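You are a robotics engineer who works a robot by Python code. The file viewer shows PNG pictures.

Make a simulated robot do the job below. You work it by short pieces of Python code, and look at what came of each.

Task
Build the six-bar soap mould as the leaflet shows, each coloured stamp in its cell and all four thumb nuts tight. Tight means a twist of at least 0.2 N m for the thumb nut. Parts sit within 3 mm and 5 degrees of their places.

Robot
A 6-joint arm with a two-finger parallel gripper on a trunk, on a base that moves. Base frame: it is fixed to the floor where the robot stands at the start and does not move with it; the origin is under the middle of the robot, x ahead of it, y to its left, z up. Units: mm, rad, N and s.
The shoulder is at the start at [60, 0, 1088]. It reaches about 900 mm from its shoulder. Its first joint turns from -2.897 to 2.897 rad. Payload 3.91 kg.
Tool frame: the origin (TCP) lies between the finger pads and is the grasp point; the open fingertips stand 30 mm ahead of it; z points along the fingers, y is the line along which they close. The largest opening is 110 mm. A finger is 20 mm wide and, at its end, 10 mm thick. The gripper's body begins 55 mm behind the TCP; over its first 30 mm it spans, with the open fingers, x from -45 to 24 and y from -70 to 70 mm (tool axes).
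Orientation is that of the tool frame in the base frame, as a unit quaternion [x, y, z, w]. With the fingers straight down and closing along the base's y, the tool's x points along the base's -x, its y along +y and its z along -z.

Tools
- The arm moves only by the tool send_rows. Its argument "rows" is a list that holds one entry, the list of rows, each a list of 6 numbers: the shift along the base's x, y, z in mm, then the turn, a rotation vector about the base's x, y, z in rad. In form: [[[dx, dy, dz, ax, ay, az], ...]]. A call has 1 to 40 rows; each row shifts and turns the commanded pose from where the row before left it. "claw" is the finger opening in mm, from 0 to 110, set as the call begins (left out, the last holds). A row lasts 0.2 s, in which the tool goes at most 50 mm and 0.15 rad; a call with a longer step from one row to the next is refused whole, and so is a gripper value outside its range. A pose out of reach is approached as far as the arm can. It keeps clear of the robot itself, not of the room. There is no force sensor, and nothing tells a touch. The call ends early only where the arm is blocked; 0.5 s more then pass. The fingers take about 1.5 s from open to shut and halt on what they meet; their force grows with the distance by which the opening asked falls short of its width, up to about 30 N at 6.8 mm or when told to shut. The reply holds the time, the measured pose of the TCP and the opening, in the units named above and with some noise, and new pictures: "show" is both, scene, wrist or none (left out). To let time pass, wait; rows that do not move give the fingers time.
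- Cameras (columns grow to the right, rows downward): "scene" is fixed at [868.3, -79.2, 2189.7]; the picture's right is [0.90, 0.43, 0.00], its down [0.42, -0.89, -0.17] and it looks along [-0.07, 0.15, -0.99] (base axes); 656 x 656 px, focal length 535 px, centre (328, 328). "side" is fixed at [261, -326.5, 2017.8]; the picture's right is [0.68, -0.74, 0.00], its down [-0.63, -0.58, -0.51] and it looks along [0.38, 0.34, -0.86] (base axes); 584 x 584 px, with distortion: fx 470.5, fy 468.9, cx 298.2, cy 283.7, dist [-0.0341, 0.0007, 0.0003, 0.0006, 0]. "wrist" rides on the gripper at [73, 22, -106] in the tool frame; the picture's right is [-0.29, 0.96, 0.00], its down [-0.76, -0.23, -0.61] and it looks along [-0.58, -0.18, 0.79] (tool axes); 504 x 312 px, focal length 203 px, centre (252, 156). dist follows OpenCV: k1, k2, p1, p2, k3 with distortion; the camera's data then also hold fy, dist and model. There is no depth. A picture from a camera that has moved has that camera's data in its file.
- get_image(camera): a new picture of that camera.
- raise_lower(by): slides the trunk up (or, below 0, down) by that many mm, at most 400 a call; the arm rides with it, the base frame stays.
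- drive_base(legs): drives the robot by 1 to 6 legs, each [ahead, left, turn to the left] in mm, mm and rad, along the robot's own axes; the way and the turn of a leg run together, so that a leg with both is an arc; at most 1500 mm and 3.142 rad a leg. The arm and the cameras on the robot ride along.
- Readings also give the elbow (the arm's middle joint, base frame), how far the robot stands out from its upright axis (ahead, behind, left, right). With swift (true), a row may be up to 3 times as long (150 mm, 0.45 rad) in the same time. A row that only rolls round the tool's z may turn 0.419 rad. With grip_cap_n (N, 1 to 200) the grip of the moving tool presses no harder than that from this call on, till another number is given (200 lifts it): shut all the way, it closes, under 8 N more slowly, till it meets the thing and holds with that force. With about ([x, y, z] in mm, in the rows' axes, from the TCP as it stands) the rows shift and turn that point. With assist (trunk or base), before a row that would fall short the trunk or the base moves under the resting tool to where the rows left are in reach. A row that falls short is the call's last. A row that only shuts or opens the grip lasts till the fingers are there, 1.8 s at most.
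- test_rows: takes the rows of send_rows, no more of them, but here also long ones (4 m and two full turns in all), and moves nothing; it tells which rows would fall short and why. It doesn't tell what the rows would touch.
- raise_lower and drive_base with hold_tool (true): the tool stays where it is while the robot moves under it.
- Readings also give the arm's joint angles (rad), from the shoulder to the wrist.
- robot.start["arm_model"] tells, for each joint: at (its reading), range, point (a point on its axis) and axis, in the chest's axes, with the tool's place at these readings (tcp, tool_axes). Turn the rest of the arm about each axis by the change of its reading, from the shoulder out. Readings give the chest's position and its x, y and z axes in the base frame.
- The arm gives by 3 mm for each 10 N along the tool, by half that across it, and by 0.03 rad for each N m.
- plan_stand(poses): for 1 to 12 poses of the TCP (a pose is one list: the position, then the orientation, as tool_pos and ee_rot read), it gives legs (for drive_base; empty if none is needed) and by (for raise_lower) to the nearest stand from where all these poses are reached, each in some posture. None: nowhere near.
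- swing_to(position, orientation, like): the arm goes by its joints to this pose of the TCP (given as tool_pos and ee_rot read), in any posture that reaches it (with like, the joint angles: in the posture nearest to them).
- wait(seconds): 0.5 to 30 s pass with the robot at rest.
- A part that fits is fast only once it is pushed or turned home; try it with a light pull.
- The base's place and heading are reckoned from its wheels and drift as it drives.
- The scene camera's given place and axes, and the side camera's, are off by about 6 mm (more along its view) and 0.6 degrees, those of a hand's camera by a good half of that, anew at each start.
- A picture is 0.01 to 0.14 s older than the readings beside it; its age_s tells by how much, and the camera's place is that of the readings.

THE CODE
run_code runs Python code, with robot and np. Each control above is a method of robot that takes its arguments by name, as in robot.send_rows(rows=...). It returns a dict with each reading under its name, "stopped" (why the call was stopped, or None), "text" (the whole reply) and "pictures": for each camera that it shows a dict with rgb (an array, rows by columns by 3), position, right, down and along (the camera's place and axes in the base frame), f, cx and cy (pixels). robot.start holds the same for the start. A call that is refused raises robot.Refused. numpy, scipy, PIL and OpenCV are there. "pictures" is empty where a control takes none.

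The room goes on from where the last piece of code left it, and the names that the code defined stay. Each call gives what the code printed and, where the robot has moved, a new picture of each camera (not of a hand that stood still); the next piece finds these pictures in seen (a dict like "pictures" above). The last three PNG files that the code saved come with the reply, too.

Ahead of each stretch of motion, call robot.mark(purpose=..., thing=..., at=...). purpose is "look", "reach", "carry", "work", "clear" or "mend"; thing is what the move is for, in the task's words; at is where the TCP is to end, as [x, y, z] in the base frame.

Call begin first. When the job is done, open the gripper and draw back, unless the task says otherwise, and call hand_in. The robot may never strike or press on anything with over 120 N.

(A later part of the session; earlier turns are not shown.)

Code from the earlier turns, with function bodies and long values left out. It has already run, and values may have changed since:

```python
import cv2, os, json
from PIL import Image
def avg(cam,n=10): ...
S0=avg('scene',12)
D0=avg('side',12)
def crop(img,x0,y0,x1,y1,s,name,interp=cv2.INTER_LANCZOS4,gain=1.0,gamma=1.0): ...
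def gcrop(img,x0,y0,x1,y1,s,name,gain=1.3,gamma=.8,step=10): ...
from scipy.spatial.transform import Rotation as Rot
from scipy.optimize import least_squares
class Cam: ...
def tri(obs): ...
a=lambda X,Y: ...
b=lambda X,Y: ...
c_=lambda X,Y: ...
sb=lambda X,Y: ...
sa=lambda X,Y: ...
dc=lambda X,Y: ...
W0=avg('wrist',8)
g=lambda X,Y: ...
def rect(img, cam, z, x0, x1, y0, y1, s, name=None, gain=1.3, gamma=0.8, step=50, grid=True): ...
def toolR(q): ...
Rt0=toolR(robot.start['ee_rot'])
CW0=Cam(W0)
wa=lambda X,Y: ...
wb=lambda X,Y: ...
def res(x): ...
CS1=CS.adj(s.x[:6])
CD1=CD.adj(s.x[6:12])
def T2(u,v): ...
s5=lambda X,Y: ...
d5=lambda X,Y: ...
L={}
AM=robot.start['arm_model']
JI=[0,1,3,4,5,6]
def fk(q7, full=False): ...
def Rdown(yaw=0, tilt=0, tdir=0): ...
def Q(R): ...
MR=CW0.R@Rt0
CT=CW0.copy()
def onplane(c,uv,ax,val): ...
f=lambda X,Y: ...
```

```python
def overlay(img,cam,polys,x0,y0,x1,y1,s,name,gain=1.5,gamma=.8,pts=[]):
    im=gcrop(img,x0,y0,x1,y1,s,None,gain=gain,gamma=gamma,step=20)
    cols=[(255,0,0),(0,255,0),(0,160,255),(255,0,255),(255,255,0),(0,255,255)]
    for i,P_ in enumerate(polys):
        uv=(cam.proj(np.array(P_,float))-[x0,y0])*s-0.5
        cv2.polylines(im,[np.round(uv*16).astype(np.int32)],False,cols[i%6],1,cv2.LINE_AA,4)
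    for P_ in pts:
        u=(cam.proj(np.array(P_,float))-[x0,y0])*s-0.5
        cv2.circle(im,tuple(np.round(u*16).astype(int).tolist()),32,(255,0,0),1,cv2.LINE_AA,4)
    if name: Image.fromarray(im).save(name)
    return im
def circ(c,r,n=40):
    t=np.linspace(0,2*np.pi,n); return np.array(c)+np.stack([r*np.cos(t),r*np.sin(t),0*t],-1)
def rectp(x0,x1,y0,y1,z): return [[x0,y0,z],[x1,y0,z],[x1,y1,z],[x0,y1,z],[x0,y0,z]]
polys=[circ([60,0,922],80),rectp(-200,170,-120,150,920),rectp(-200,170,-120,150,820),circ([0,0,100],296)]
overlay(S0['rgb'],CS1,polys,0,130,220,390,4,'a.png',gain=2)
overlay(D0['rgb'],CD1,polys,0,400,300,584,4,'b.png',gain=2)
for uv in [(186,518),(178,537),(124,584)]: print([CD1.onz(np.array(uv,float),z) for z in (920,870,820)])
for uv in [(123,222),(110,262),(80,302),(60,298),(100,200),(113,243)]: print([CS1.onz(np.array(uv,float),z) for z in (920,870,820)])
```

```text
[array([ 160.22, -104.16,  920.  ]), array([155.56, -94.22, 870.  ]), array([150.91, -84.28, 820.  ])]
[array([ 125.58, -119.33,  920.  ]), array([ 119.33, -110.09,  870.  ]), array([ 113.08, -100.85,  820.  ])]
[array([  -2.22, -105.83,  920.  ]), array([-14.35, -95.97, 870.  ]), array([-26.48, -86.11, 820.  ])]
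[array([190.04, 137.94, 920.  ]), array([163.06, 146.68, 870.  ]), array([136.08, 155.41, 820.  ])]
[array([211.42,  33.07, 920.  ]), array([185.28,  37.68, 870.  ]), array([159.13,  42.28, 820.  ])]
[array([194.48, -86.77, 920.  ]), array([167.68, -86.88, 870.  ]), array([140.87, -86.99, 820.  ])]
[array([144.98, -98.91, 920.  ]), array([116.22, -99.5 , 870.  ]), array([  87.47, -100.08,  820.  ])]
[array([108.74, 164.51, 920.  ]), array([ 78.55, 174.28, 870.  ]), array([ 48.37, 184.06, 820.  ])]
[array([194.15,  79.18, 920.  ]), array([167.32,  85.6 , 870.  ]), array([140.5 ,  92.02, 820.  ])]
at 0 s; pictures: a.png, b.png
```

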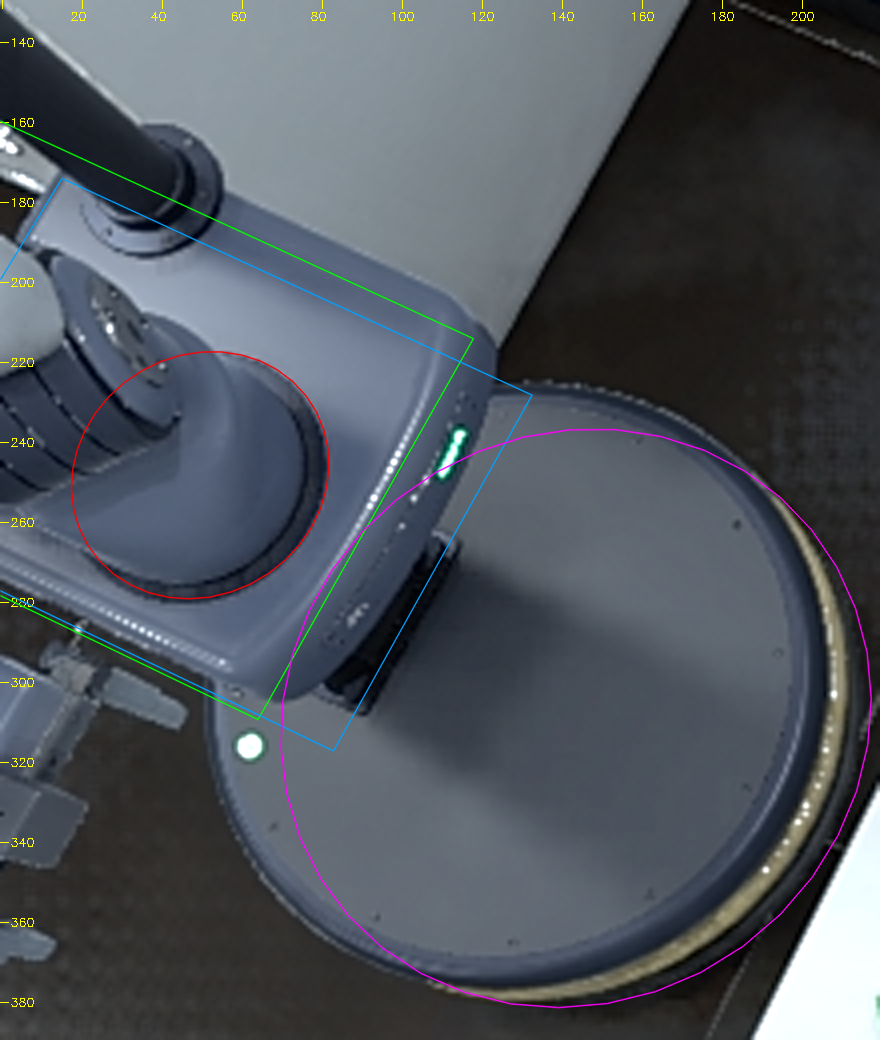

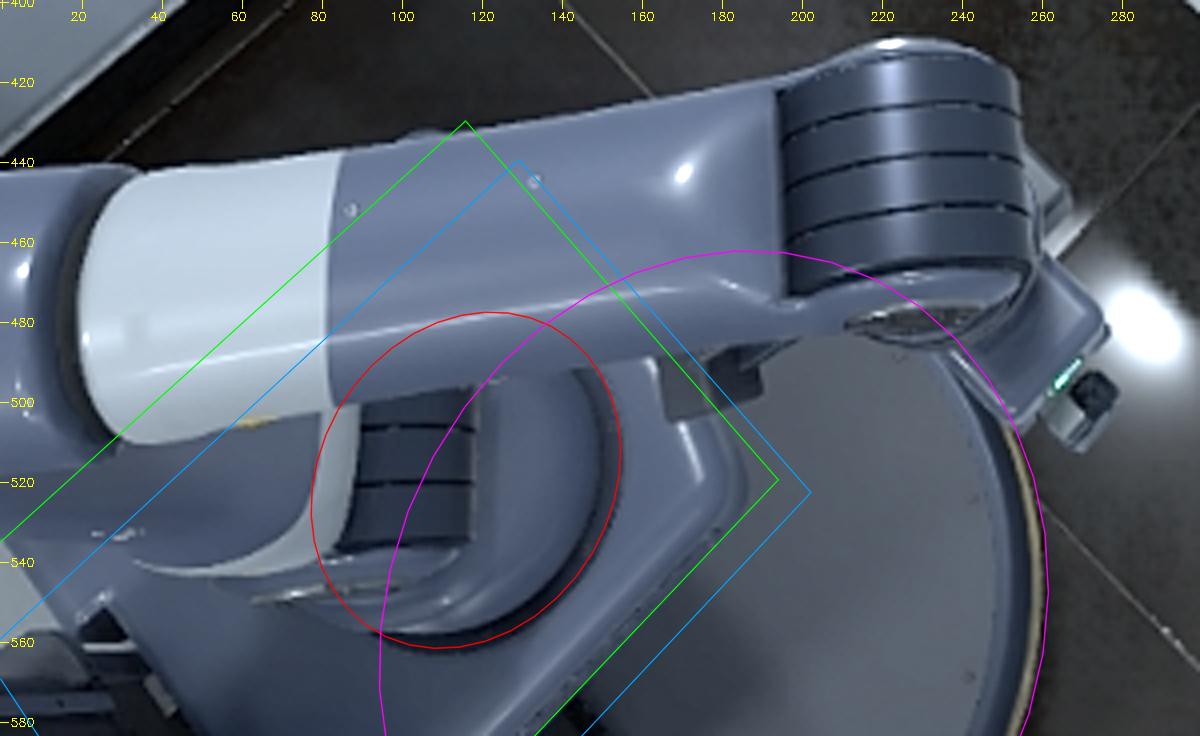

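```python
from scipy.spatial.transform import Slerp
LOG=[]; ST={'stand':0}
def upd(r):
    ST['r']=r; ST['p']=np.array(r['tool_pos'],float); ST['R']=toolR(r['ee_rot']); ST['gap']=r['finger_gap']
    LOG.append({k:v for k,v in r.items() if k not in('pictures','text')})
    return r
def yawof(R): return np.degrees(np.arctan2(-R[1,0],-R[0,0]))
def show(r=None):
    r=r or ST['r']; R=toolR(r['ee_rot'])
    print('t',r['clock'],'pos',r['tool_pos'],'yaw %.2f'%yawof(R),'z-axis',np.round(R[:,2],4).tolist(),'gap',r['finger_gap'],'stopped',r['stopped'],'q',r['joint angles'],'base',r['robot x, y, heading'],'chest z',r['chest position'][2])
upd(robot.start)
robot.mark(purpose='reach',thing='side wall',at=[612,98,905])
r=upd(robot.drive_base(legs=[[320,-80,0]])); ST['stand']=1
print(r['text'])
```

```text
clock: 2.3
tool_pos: [620.3, -266.6, 1238.9]
ee_rot: [0.002, 1.0, 0.0, 0.0]
finger_gap: 110.1
joint angles: [0.672, -0.026, 0.0, 1.527, 0.0, 1.641, -0.672]
elbow: [356.8, -58.0, 1448.6]
trunk travel left (down, up): [-528.0, 62.0]
robot x, y, heading: [328.9, -79.8, -0.007]
stands out: [347.0, 296.0, 296.0, 296.0]
chest position: [329.5, -80.8, 1087.2]
chest axes: [[1.0, -0.0031, 0.0002], [0.0031, 1.0, -0.0003], [-0.0002, 0.0003, 1.0]]
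at 2 s; pictures: scene, wrist, side
```

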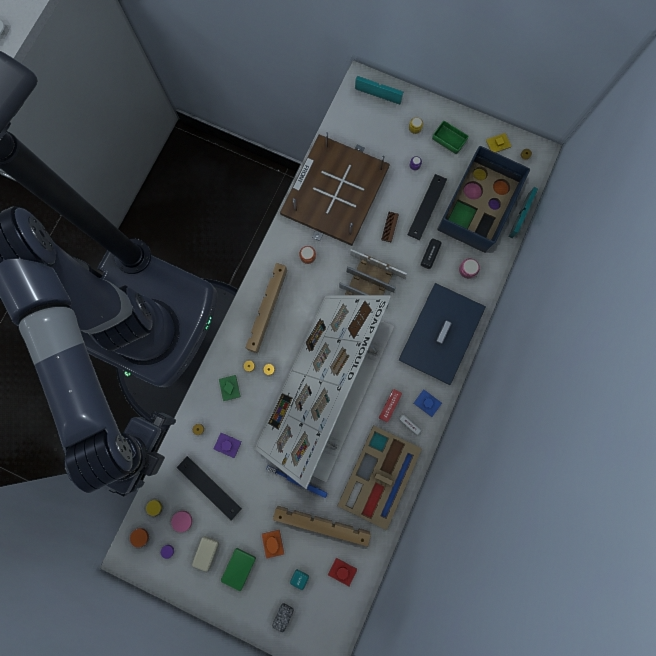

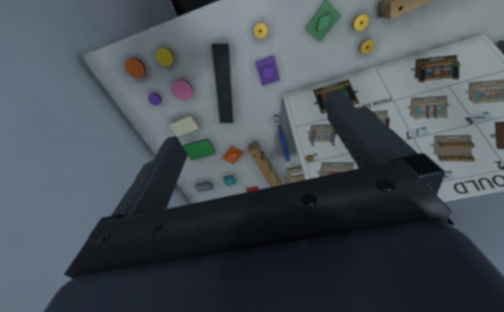

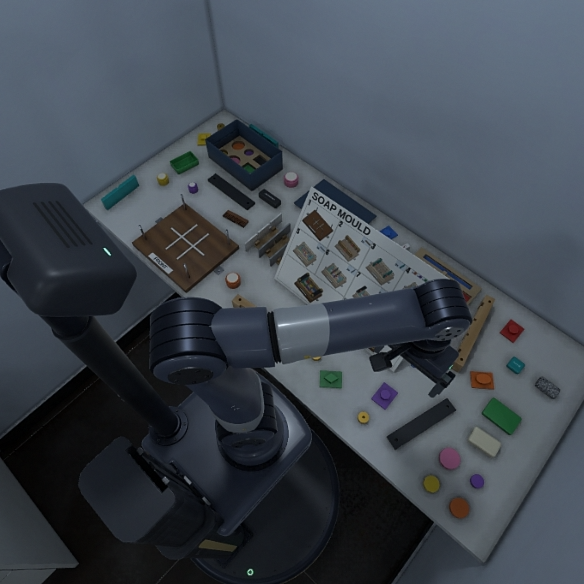

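```python
VIEWS={}
def snap(name,n=4):
    p=avg('wrist',n); 
    VIEWS[name]=dict(img=p['rgb'],cam=Cam(p),stand=ST['stand'],tp=ST['p'].copy(),tR=ST['R'].copy(),gap=ST['gap'],q=ST['r']['joint angles'])
    return VIEWS[name]
VIEWS['w0']=dict(img=W0['rgb'],cam=CW0,stand=0,tp=np.array(robot.start['tool_pos']),tR=Rt0,gap=110)
v=snap('w1')
print((v['cam'].p-v['tp'])@v['tR'], np.round(v['cam'].R@v['tR'],4))
def mkrows(p0,R0,wps,v=40.,w=0.13,blend=40.,vend=None,acc=14.):
    """smooth rows through waypoints [(p,R)], corners rounded; returns rows and poses"""
    Ps=[np.array(p0,float)]+[np.array(x[0],float) for x in wps]; Rs=[R0]+[x[1] for x in wps]
    # dense polyline in parameter u
    n=len(Ps)-1; key=Slerp(np.arange(n+1),Rot.from_matrix(np.array(Rs)))
    us=[];pp=[]
    Ls=[np.linalg.norm(Ps[i+1]-Ps[i]) for i in range(n)]
    fr=lambda i:(min(blend,Ls[i]*0.5)/Ls[i] if Ls[i]>1e-6 else 0)
    for i in range(n):
        a0=fr(i) if i>0 else 0; a1=1-fr(i) if i<n-1 else 1
        for t in np.linspace(a0,a1,60): us.append(i+t); pp.append(Ps[i]+t*(Ps[i+1]-Ps[i]))
        if i<n-1:
            A=pp[-1]; B=Ps[i+1]; b=fr(i+1); C=B+b*(Ps[i+2]-B)
            for t in np.linspace(0,1,30)[1:-1]:
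                us.append((i+a1)*(1-t)+(i+1+b)*t); pp.append((1-t)**2*A+2*t*(1-t)*B+t*t*C)
    us=np.clip(us,0,n); pp=np.array(pp); rr=key(us)
    dl=np.linalg.norm(np.diff(pp,axis=0),axis=1); da=(rr[1:]*rr[:-1].inv()).magnitude()
    ds=np.maximum(dl,da*v/w); S=np.r_[0,np.cumsum(ds)]; tot=S[-1]
    if tot<1e-6: return [[0.]*6],[(Ps[-1],Rs[-1])]
    steps=[];s=0;vv=0; ve=vend if vend else min(v,8.)
    while s<tot-1e-6:
        vv=min(v,vv+acc,max(ve,np.sqrt(max(2*acc*0.6*(tot-s),0))-acc*.3)); s+=vv; steps.append(s)
    steps=np.array(steps)*tot/steps[-1]
    uu=np.interp(steps,S,us); P_=np.stack([np.interp(steps,S,pp[:,k]) for k in range(3)],1); R_=key(np.clip(uu,0,n))
    rows=[];lp=Ps[0];lr=Rot.from_matrix(Rs[0]);poses=[]
    for p,rq in zip(P_,R_):
        rows.append([float(x) for x in np.r_[p-lp,(rq*lr.inv()).as_rotvec()]]); lp=p;lr=rq;poses.append((p,rq.as_matrix()))
    return rows,poses
def chestT(r=None):
    r=r or ST['r']; return np.array(r['chest position'],float),np.array(r['chest axes'],float).T
def ik(p,R,q0,cp,cR):
    pl=cR.T@(np.array(p)-cp); Rl=cR.T@R
    def f(x):
        q=np.zeros(7); q[JI]=x; t,Rt=fk(q); return np.r_[t-pl,200*Rot.from_matrix(Rt@Rl.T).as_rotvec()]
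    s=least_squares(f,np.array(q0)[JI]); q=np.zeros(7); q[JI]=s.x
    return q,np.linalg.norm(s.fun)
LEAF=np.array([L['TL'],L['TR'],L['BR'],L['BL']])
uu,vv=np.meshgrid(np.linspace(0,1,85),np.linspace(0,1,60))
LEAFP=(LEAF[0]+uu[...,None]*(LEAF[1]-LEAF[0])+vv[...,None]*(LEAF[3]-LEAF[0])).reshape(-1,3)
from scipy.spatial import cKDTree
LT=cKDTree(LEAFP)
def armspheres(q,cp,cR):
    t,Rt,pts=fk(q,True); out=[]
    for a_ in np.linspace(0,1,12): out.append((pts[4]+(pts[5]-pts[4])*a_,45-8*a_))
    for a_ in np.linspace(0,1,8): out.append((pts[3]+(pts[4]-pts[3])*a_,50))
    for a_ in np.linspace(0,1,8): out.append((pts[1]+(pts[3]-pts[1])*a_,55))
    for a_ in np.linspace(0,0.5,5): out.append((pts[5]+(t-pts[5])*a_,42))
    return np.array([cp+cR@o[0] for o in out]),np.array([o[1] for o in out])
def boxpts(x0,x1,y0,y1,z0,z1,d=6):
    g=[np.linspace(a_,b_,max(2,int((b_-a_)/d)+1)) for a_,b_ in((x0,x1),(y0,y1),(z0,z1))]
    G=np.stack(np.meshgrid(*g,indexing='ij'),-1); m=np.zeros(G.shape[:3],bool); m[[0,-1]]=1;m[:,[0,-1]]=1;m[:,:,[0,-1]]=1
    return G[m]
def grippts(gap):
    h=gap/2; o=[boxpts(-24,24,-56,56,-78,-55),boxpts(-45,30,-56,56,-125,-78),boxpts(50,98,-5,50,-135,-92)]
    for s_ in(1,-1):
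        for (t,z0,z1) in((10,2,30),(16,-58,2)):
            y=sorted([s_*h,s_*(h+t)]); o.append(boxpts(-10,10,y[0],y[1],z0,z1,4))
    return np.vstack(o)
def check(poses,gap=None,q0=None,cp=None,cR=None,held=None,verbose=True):
    q=np.array(q0 if q0 is not None else ST['r']['joint angles']); 
    if cp is None: cp,cR=chestT()
    G=grippts(ST['gap'] if gap is None else gap); 
    if held is not None: G=np.vstack([G,held])
    m=[];qs=[]
    for p,R in poses:
        q,e=ik(p,R,q,cp,cR); c,r_=armspheres(q,cp,cR); g=G@R.T+p
        m.append([e,(LT.query(c)[0]-r_).min(),LT.query(g)[0].min(),min((1125-c[:,0]-r_).min(),(1125-g[:,0]).min()),min((828-c[:,1]-r_).min(),(828-g[:,1]).min()),g[:,2].min()]); qs.append(q)
    m=np.array(m);qs=np.array(qs)
    if verbose: print('n',len(poses),'ikerr %.1f'%m[:,0].max(),'arm-leaf %.0f grip-leaf %.0f back %.0f left %.0f zmin %.1f'%tuple(m[:,1:].min(0)),'\n q min',qs.min(0),'\n q max',qs.max(0),'end',qs[-1])
    return m,qs
for nm,p,R in [('w1',[611.6,98.5,912],Rdown(96.7)),('back',[714,460,990],Rdown(90)),('w2',[953,-313,912],Rdown(10)),('front',[560,458,990],Rdown(-90))]:
    rows,poses=mkrows(ST['p'],ST['R'],[(p,R)]); print(nm,robot.test_rows(rows=[rows])['text']); check(poses[::3]+poses[-1:],gap=50)
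```

```text
[  73.09   22.91 -105.7 ] [[-0.29  0.96  0.  ]
 [-0.76 -0.23 -0.61]
 [-0.58 -0.18  0.79]]
w1 every row is in reach
n 7 ikerr 0.0 arm-leaf 130 grip-leaf 82 back 437 left 678 zmin 882.0 
 q min [-0.68 -0.14  0.    1.57  0.    0.52 -1.01] 
 q max [ 0.65  0.49  0.    2.19  0.    1.62 -0.69] end [-0.68  0.49  0.    2.13  0.    0.52 -1.01]
back every row is in reach
n 9 ikerr 0.0 arm-leaf 152 grip-leaf 102 back 355 left 323 zmin 960.0 
 q min [-1.03 -0.14  0.    0.68  0.    1.19 -0.66] 
 q max [ 0.63  1.08  0.    1.82  0.    1.63 -0.22] end [-1.03  1.08  0.    0.68  0.    1.39 -0.54]
w2 every row is in reach
n 6 ikerr 0.0 arm-leaf 27 grip-leaf 25 back 118 left 834 zmin 882.0 
 q min [ 0.39 -0.01  0.    0.87  0.    1.14 -0.66] 
 q max [ 0.66  1.11  0.    1.54  0.    1.61 -0.56] end [ 0.39  1.11  0.    0.87  0.    1.17 -0.56]
front every row is in reach
n 9 ikerr 0.0 arm-leaf 238 grip-leaf 184 back 457 left 272 zmin 960.0 
 q min [-1.27 -0.24  0.    1.05  0.    1.11 -0.61] 
 q max [0.64 0.88 0.   1.93 0.   1.63 2.84] end [-1.27  0.88  0.    1.05  0.    1.21  2.84]
at 2 s; pictures: scene, wrist, side
```

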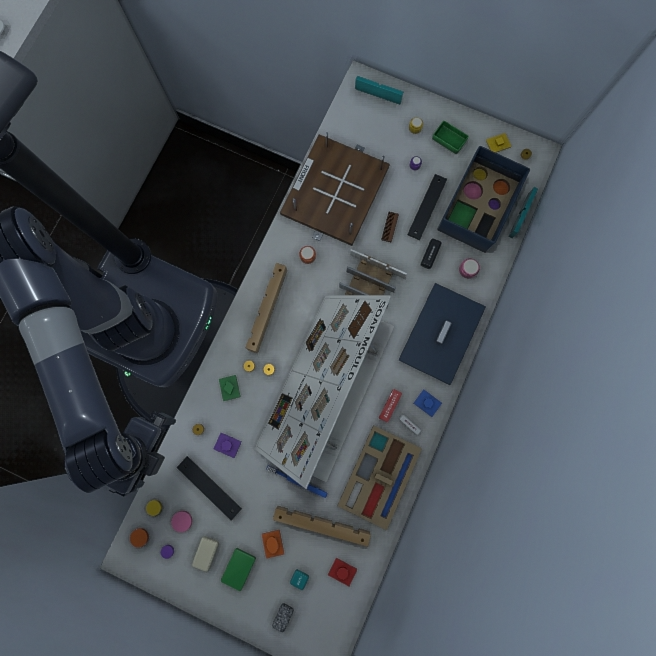

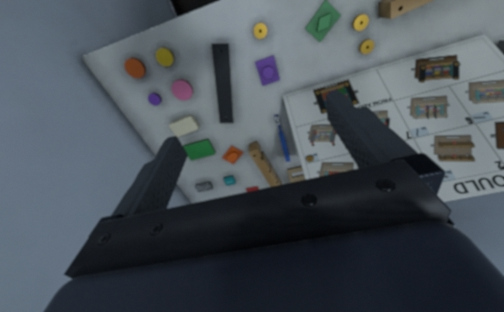

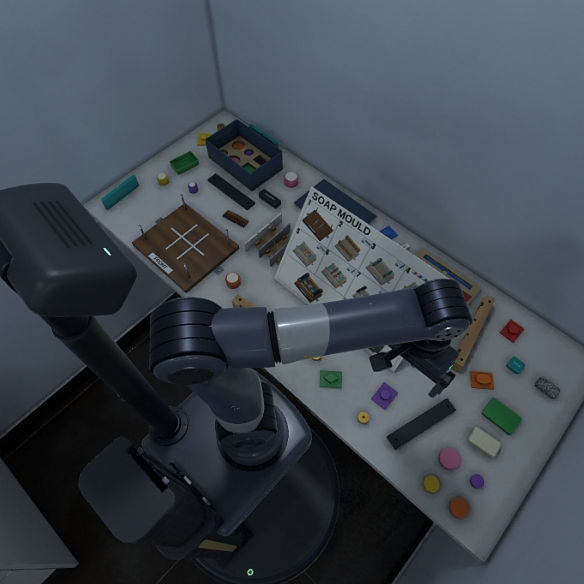

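```python
CMD={'p':ST['p'].copy(),'R':ST['R'].copy()}
def go(wps,claw=None,dry=False,cap=None,pad=0,quiet=False,held=None,**kw):
    rows,poses=mkrows(CMD['p'],CMD['R'],wps,**kw)
    if dry:
        for i in range(0,1): 
            print(robot.test_rows(rows=[rows[:40]])['text'])
        return check(poses,gap=claw,held=held)
    rows=rows+[[0.]*6]*pad
    for i in range(0,len(rows),40):
        k={}
        if claw is not None: k['claw']=claw
        if cap is not None: k['grip_cap_n']=cap
        r=upd(robot.send_rows(rows=[rows[i:i+40]],**k))
        if r['stopped']: 
            print('STOPPED',r['text']); CMD['p']=ST['p'].copy(); CMD['R']=ST['R'].copy(); return r
    CMD['p']=np.array(wps[-1][0],float); CMD['R']=wps[-1][1]
    if not quiet:
        show(); print('  err',ST['p']-CMD['p'],np.round(Rot.from_matrix(ST['R']@CMD['R'].T).as_rotvec(),4).tolist())
    return r
robot.mark(purpose='reach',thing='side wall',at=[612,98,912])
go([([615,-60,1100],Rdown(55))],claw=56)
v=snap('w2'); print((v['cam'].p-v['tp'])@v['tR'])
go([([612,96,1010],Rdown(96.7))])
v=snap('w3'); print((v['cam'].p-v['tp'])@v['tR'])
gcrop(VIEWS['w2']['img'],0,0,504,260,3,'a.png',step=20);gcrop(VIEWS['w3']['img'],0,0,504,260,3,'b.png',step=20);
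```

```text
t 5.0 pos [615.2, -59.4, 1100.3] yaw 55.18 z-axis [-0.0035, -0.0019, -1.0] gap 55.6 stopped None q [-0.096, -0.134, 0.0, 2.04, -0.002, 1.237, -0.869] base [328.8, -79.8, -0.007] chest z 1087.2
  err [0.2 0.6 0.3] [-0.0018, 0.0035, 0.0032]
[  71.72   23.78 -105.5 ]
t 7.6 pos [612.6, 95.4, 1009.7] yaw 96.65 z-axis [-0.0017, 0.0042, -1.0] gap 55.6 stopped None q [-0.663, 0.199, 0.0, 2.053, 0.005, 0.888, -1.031] base [328.8, -79.8, -0.007] chest z 1086.9
  err [ 0.6 -0.6 -0.3] [0.0042, 0.0017, -0.0009]
[  71.77   21.33 -106.49]
at 8 s; pictures: scene, wrist, side, a.png, b.png
```

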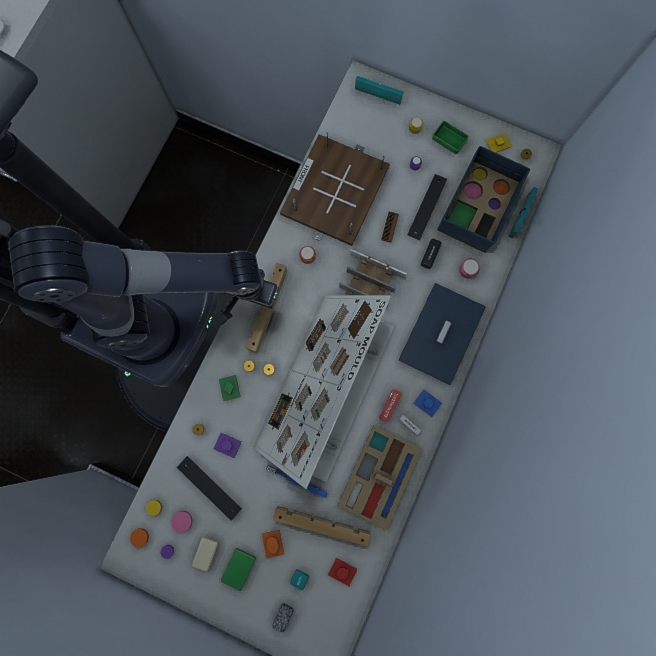

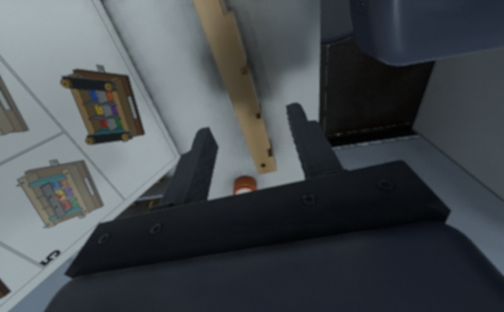

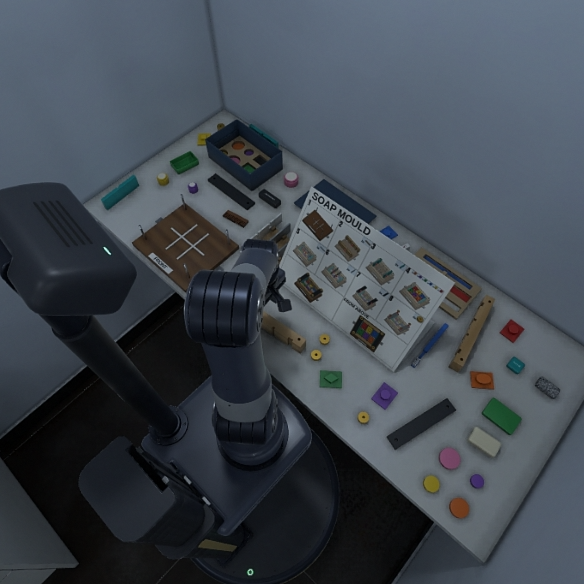

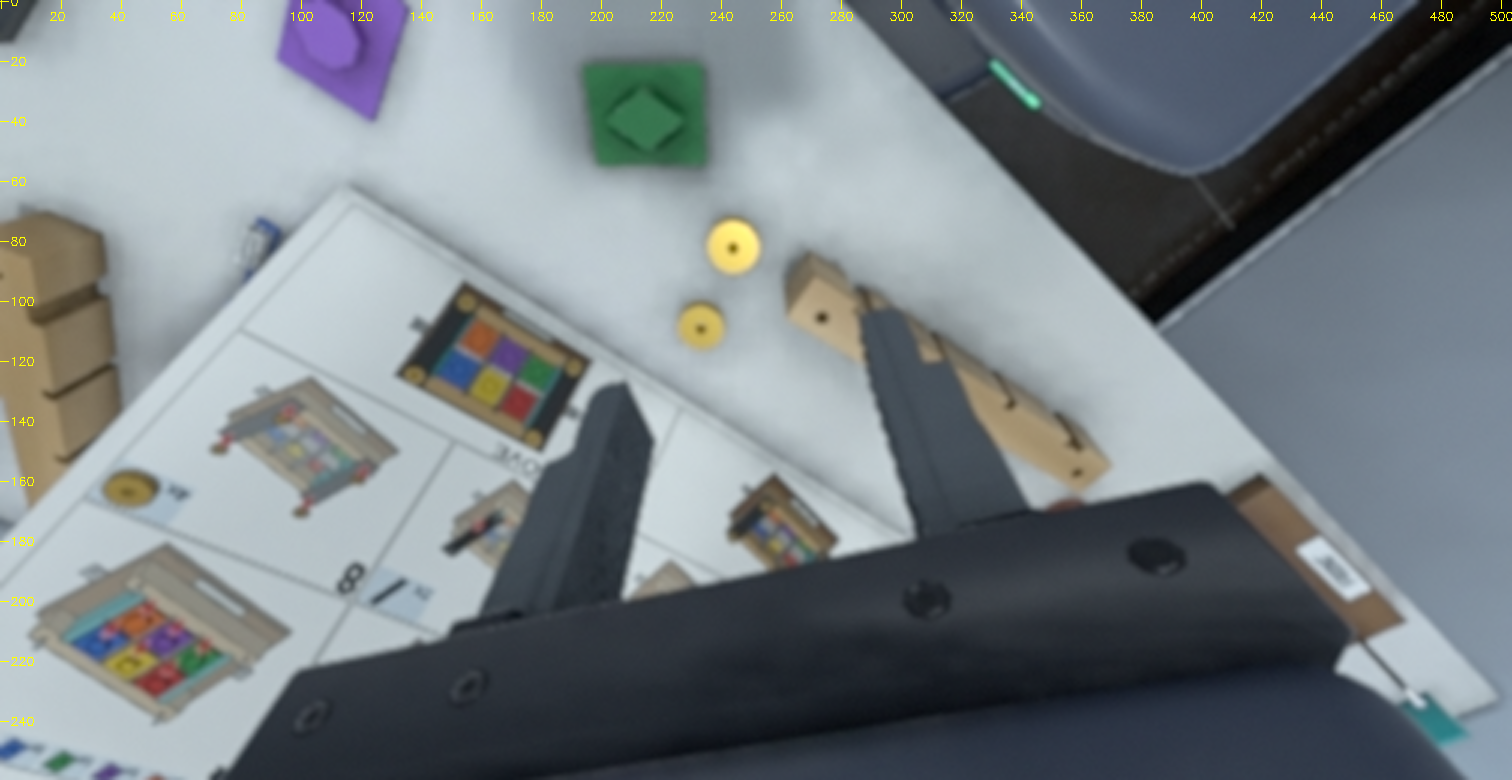

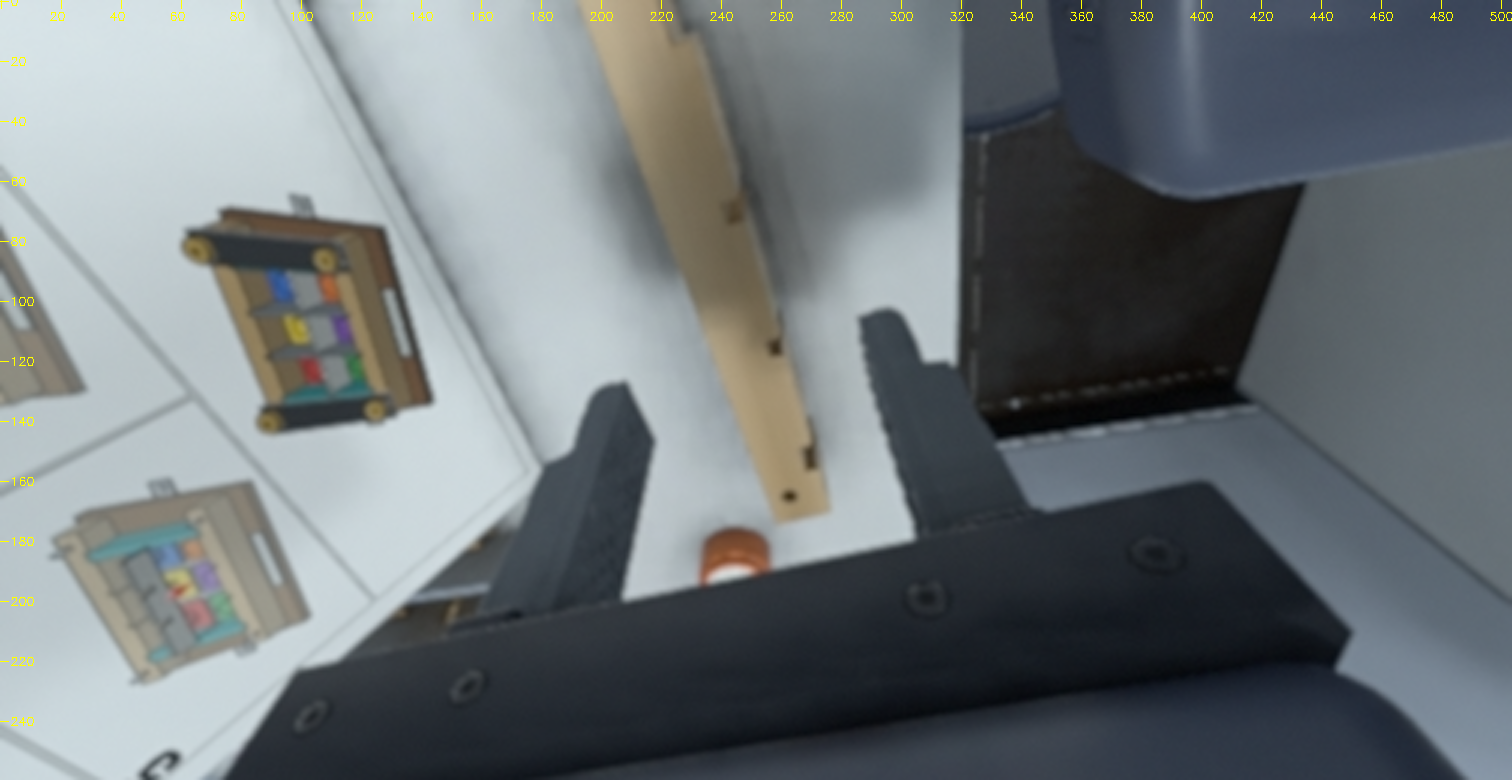

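```python
smp=[]
for i in range(5):
    r=upd(robot.wait(seconds=0.5)); p=robot.get_image(camera='wrist')['pictures']['wrist']; c=Cam(p)
    Rc=c.R.T@MR  # tool rotation from camera axes
    pt=c.p-Rc@np.array([73,22,-106.])
    cp,cR=chestT(); t,Rt=fk(r['joint angles'])
    print(r['tool_pos'],np.round(Rot.from_matrix(ST['R']@CMD['R'].T).as_rotvec(),4).tolist(),'|',pt,np.round(Rot.from_matrix(Rc@CMD['R'].T).as_rotvec(),4).tolist(),'|',r['joint angles'],r['chest position'],r['robot x, y, heading'],r['finger_gap'])
    smp.append(p['rgb'].astype(np.float32))
g0=cv2.cvtColor(VIEWS['w3']['img'],cv2.COLOR_RGB2GRAY)[0:100,60:320]
for s_ in smp: print(cv2.phaseCorrelate(g0,cv2.cvtColor(s_,cv2.COLOR_RGB2GRAY)[0:100,60:320]))
print(np.round(MR,4).tolist())
```

```text
[612.6, 95.4, 1009.7] [0.0042, 0.0017, -0.0009] | [ 613.08   96.33 1009.99] [0.0017, 0.0031, -0.001] | [-0.663, 0.199, 0.0, 2.053, 0.005, 0.888, -1.031] [326.8, -79.7, 1086.9] [328.8, -79.8, -0.007] 55.6
[612.6, 95.4, 1009.7] [0.0042, 0.0017, -0.0009] | [ 613.06   96.33 1009.98] [0.0016, 0.0032, -0.0009] | [-0.663, 0.199, 0.0, 2.053, 0.005, 0.888, -1.031] [326.8, -79.7, 1086.9] [328.8, -79.8, -0.007] 55.6
[612.6, 95.4, 1009.7] [0.0042, 0.0017, -0.0009] | [ 613.06   96.33 1009.98] [0.0016, 0.0032, -0.0009] | [-0.663, 0.199, 0.0, 2.053, 0.005, 0.888, -1.031] [326.8, -79.7, 1086.9] [328.8, -79.8, -0.007] 55.6
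[612.6, 95.4, 1009.7] [0.0042, 0.0017, -0.0009] | [ 613.07   96.33 1009.98] [0.0016, 0.0032, -0.0009] | [-0.663, 0.199, 0.0, 2.053, 0.005, 0.888, -1.031] [326.8, -79.7, 1086.9] [328.8, -79.8, -0.007] 55.6
[612.6, 95.4, 1009.7] [0.0042, 0.0017, -0.0009] | [ 613.07   96.33 1009.98] [0.0016, 0.0032, -0.001] | [-0.663, 0.199, 0.0, 2.053, 0.005, 0.888, -1.031] [326.8, -79.7, 1086.9] [328.8, -79.8, -0.007] 55.6
((0.11330151022386303, 0.05239096100380891), 0.9810235143590856)
((0.10710348211509313, 0.04811986774768684), 0.9797699096114547)
((0.08352825975273959, 0.0594062141108509), 0.9815676357128003)
((0.10615043723183248, 0.03543953618542872), 0.9796187145091869)
((0.12232509601534503, 0.005643177321054793), 0.9976826383449413)
[[-0.2906, 0.9568, 0.0012], [-0.7598, -0.23, -0.6081], [-0.5816, -0.1777, 0.7939]]
at 10 s; pictures: scene, wrist, side
```

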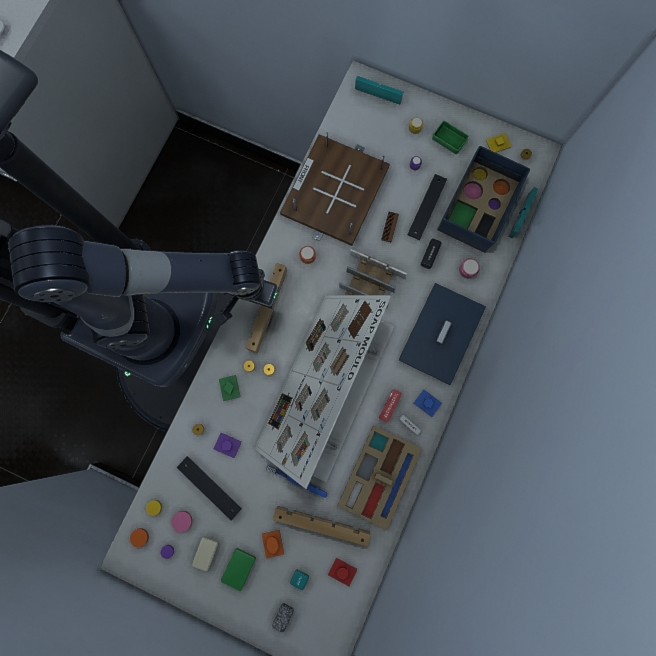

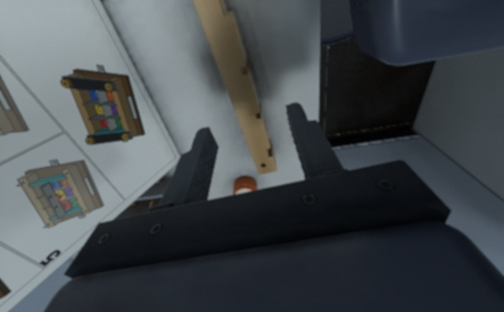

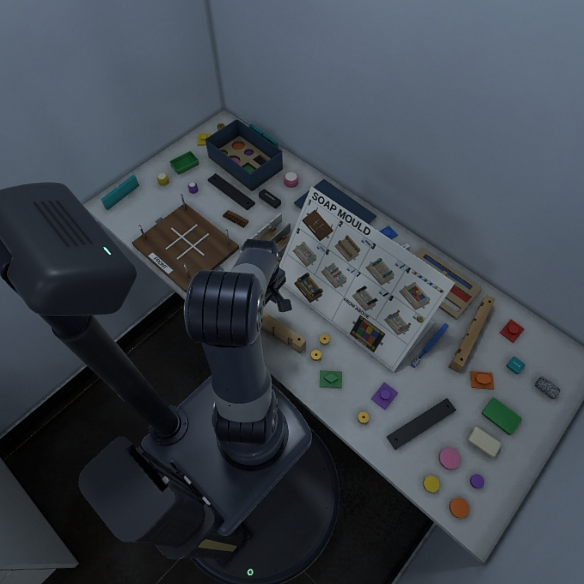

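```python
az=np.radians(16.88); tl=np.arccos(0.7942)
_r=np.array([-np.sin(az),np.cos(az),0]); _a=np.array([-np.sin(tl)*np.cos(az),-np.sin(tl)*np.sin(az),np.cos(tl)])
MR=np.array([_r,np.cross(_a,_r),_a]); MP=np.array([73.,22.1,-106]); print(np.round(MR,4).tolist())
def gray(im): return im.astype(np.float32)@np.array([.3,.59,.11],np.float32)
def blob(img,uv,r=3.,dark=True,it=6):
    g=gray(img) if img.ndim==3 else img; uv=np.array(uv,float)
    for i in range(it):
        x0,y0=int(uv[0]-r*2),int(uv[1]-r*2); x0=max(x0,0);y0=max(y0,0); sub=g[y0:int(uv[1]+r*2)+2,x0:int(uv[0]+r*2)+2]
        Y,X=np.mgrid[0:sub.shape[0],0:sub.shape[1]]; X=X+x0+.5; Y=Y+y0+.5; d=np.hypot(X-uv[0],Y-uv[1])
        bg=np.median(sub[(d>r)&(d<r+1.5)]); w=(bg-sub) if dark else (sub-bg); w=w*(d<r+.5); w=np.clip(w-0.25*w.max(),0,None)
        uv=np.array([(w*X).sum(),(w*Y).sum()])/w.sum()
    return uv
def patches(items,name,h=12,s=8,cols=6,gain=1.3):
    tiles=[]
    for lab,img,uv,*more in items:
        M=np.array([[s,0,(h-uv[0]+.5)*s-.5],[0,s,(h-uv[1]+.5)*s-.5]],float)
        t=cv2.warpAffine(img.astype(np.float32),M,(2*h*s,2*h*s),flags=cv2.INTER_CUBIC)
        t=(255*np.clip(t*gain/255,0,1)**.8).astype(np.uint8).copy()
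        cv2.drawMarker(t,(h*s,h*s),(255,0,0),cv2.MARKER_CROSS,9,1)
        for m in more:
            q=(np.array(m)-uv+h)*s; cv2.drawMarker(t,(int(q[0]),int(q[1])),(0,255,0),cv2.MARKER_TILTED_CROSS,7,1)
        cv2.putText(t,lab,(2,12),0,.45,(255,255,0),1); tiles.append(t)
    while len(tiles)%cols: tiles.append(np.zeros_like(tiles[0]))
    Image.fromarray(np.vstack([np.hstack(tiles[i:i+cols]) for i in range(0,len(tiles),cols)])).save(name)
gcrop(VIEWS['w1']['img'],70,0,504,210,3.5,'a.png',step=20)
gcrop(VIEWS['w2']['img'],180,10,380,175,7,'b.png')
gcrop(VIEWS['w3']['img'],180,0,310,200,7,'c.png');
```

```text
[[-0.2904, 0.9569, 0.0], [-0.76, -0.2306, -0.6077], [-0.5815, -0.1764, 0.7942]]
at 10 s; pictures: a.png, b.png, c.png
```

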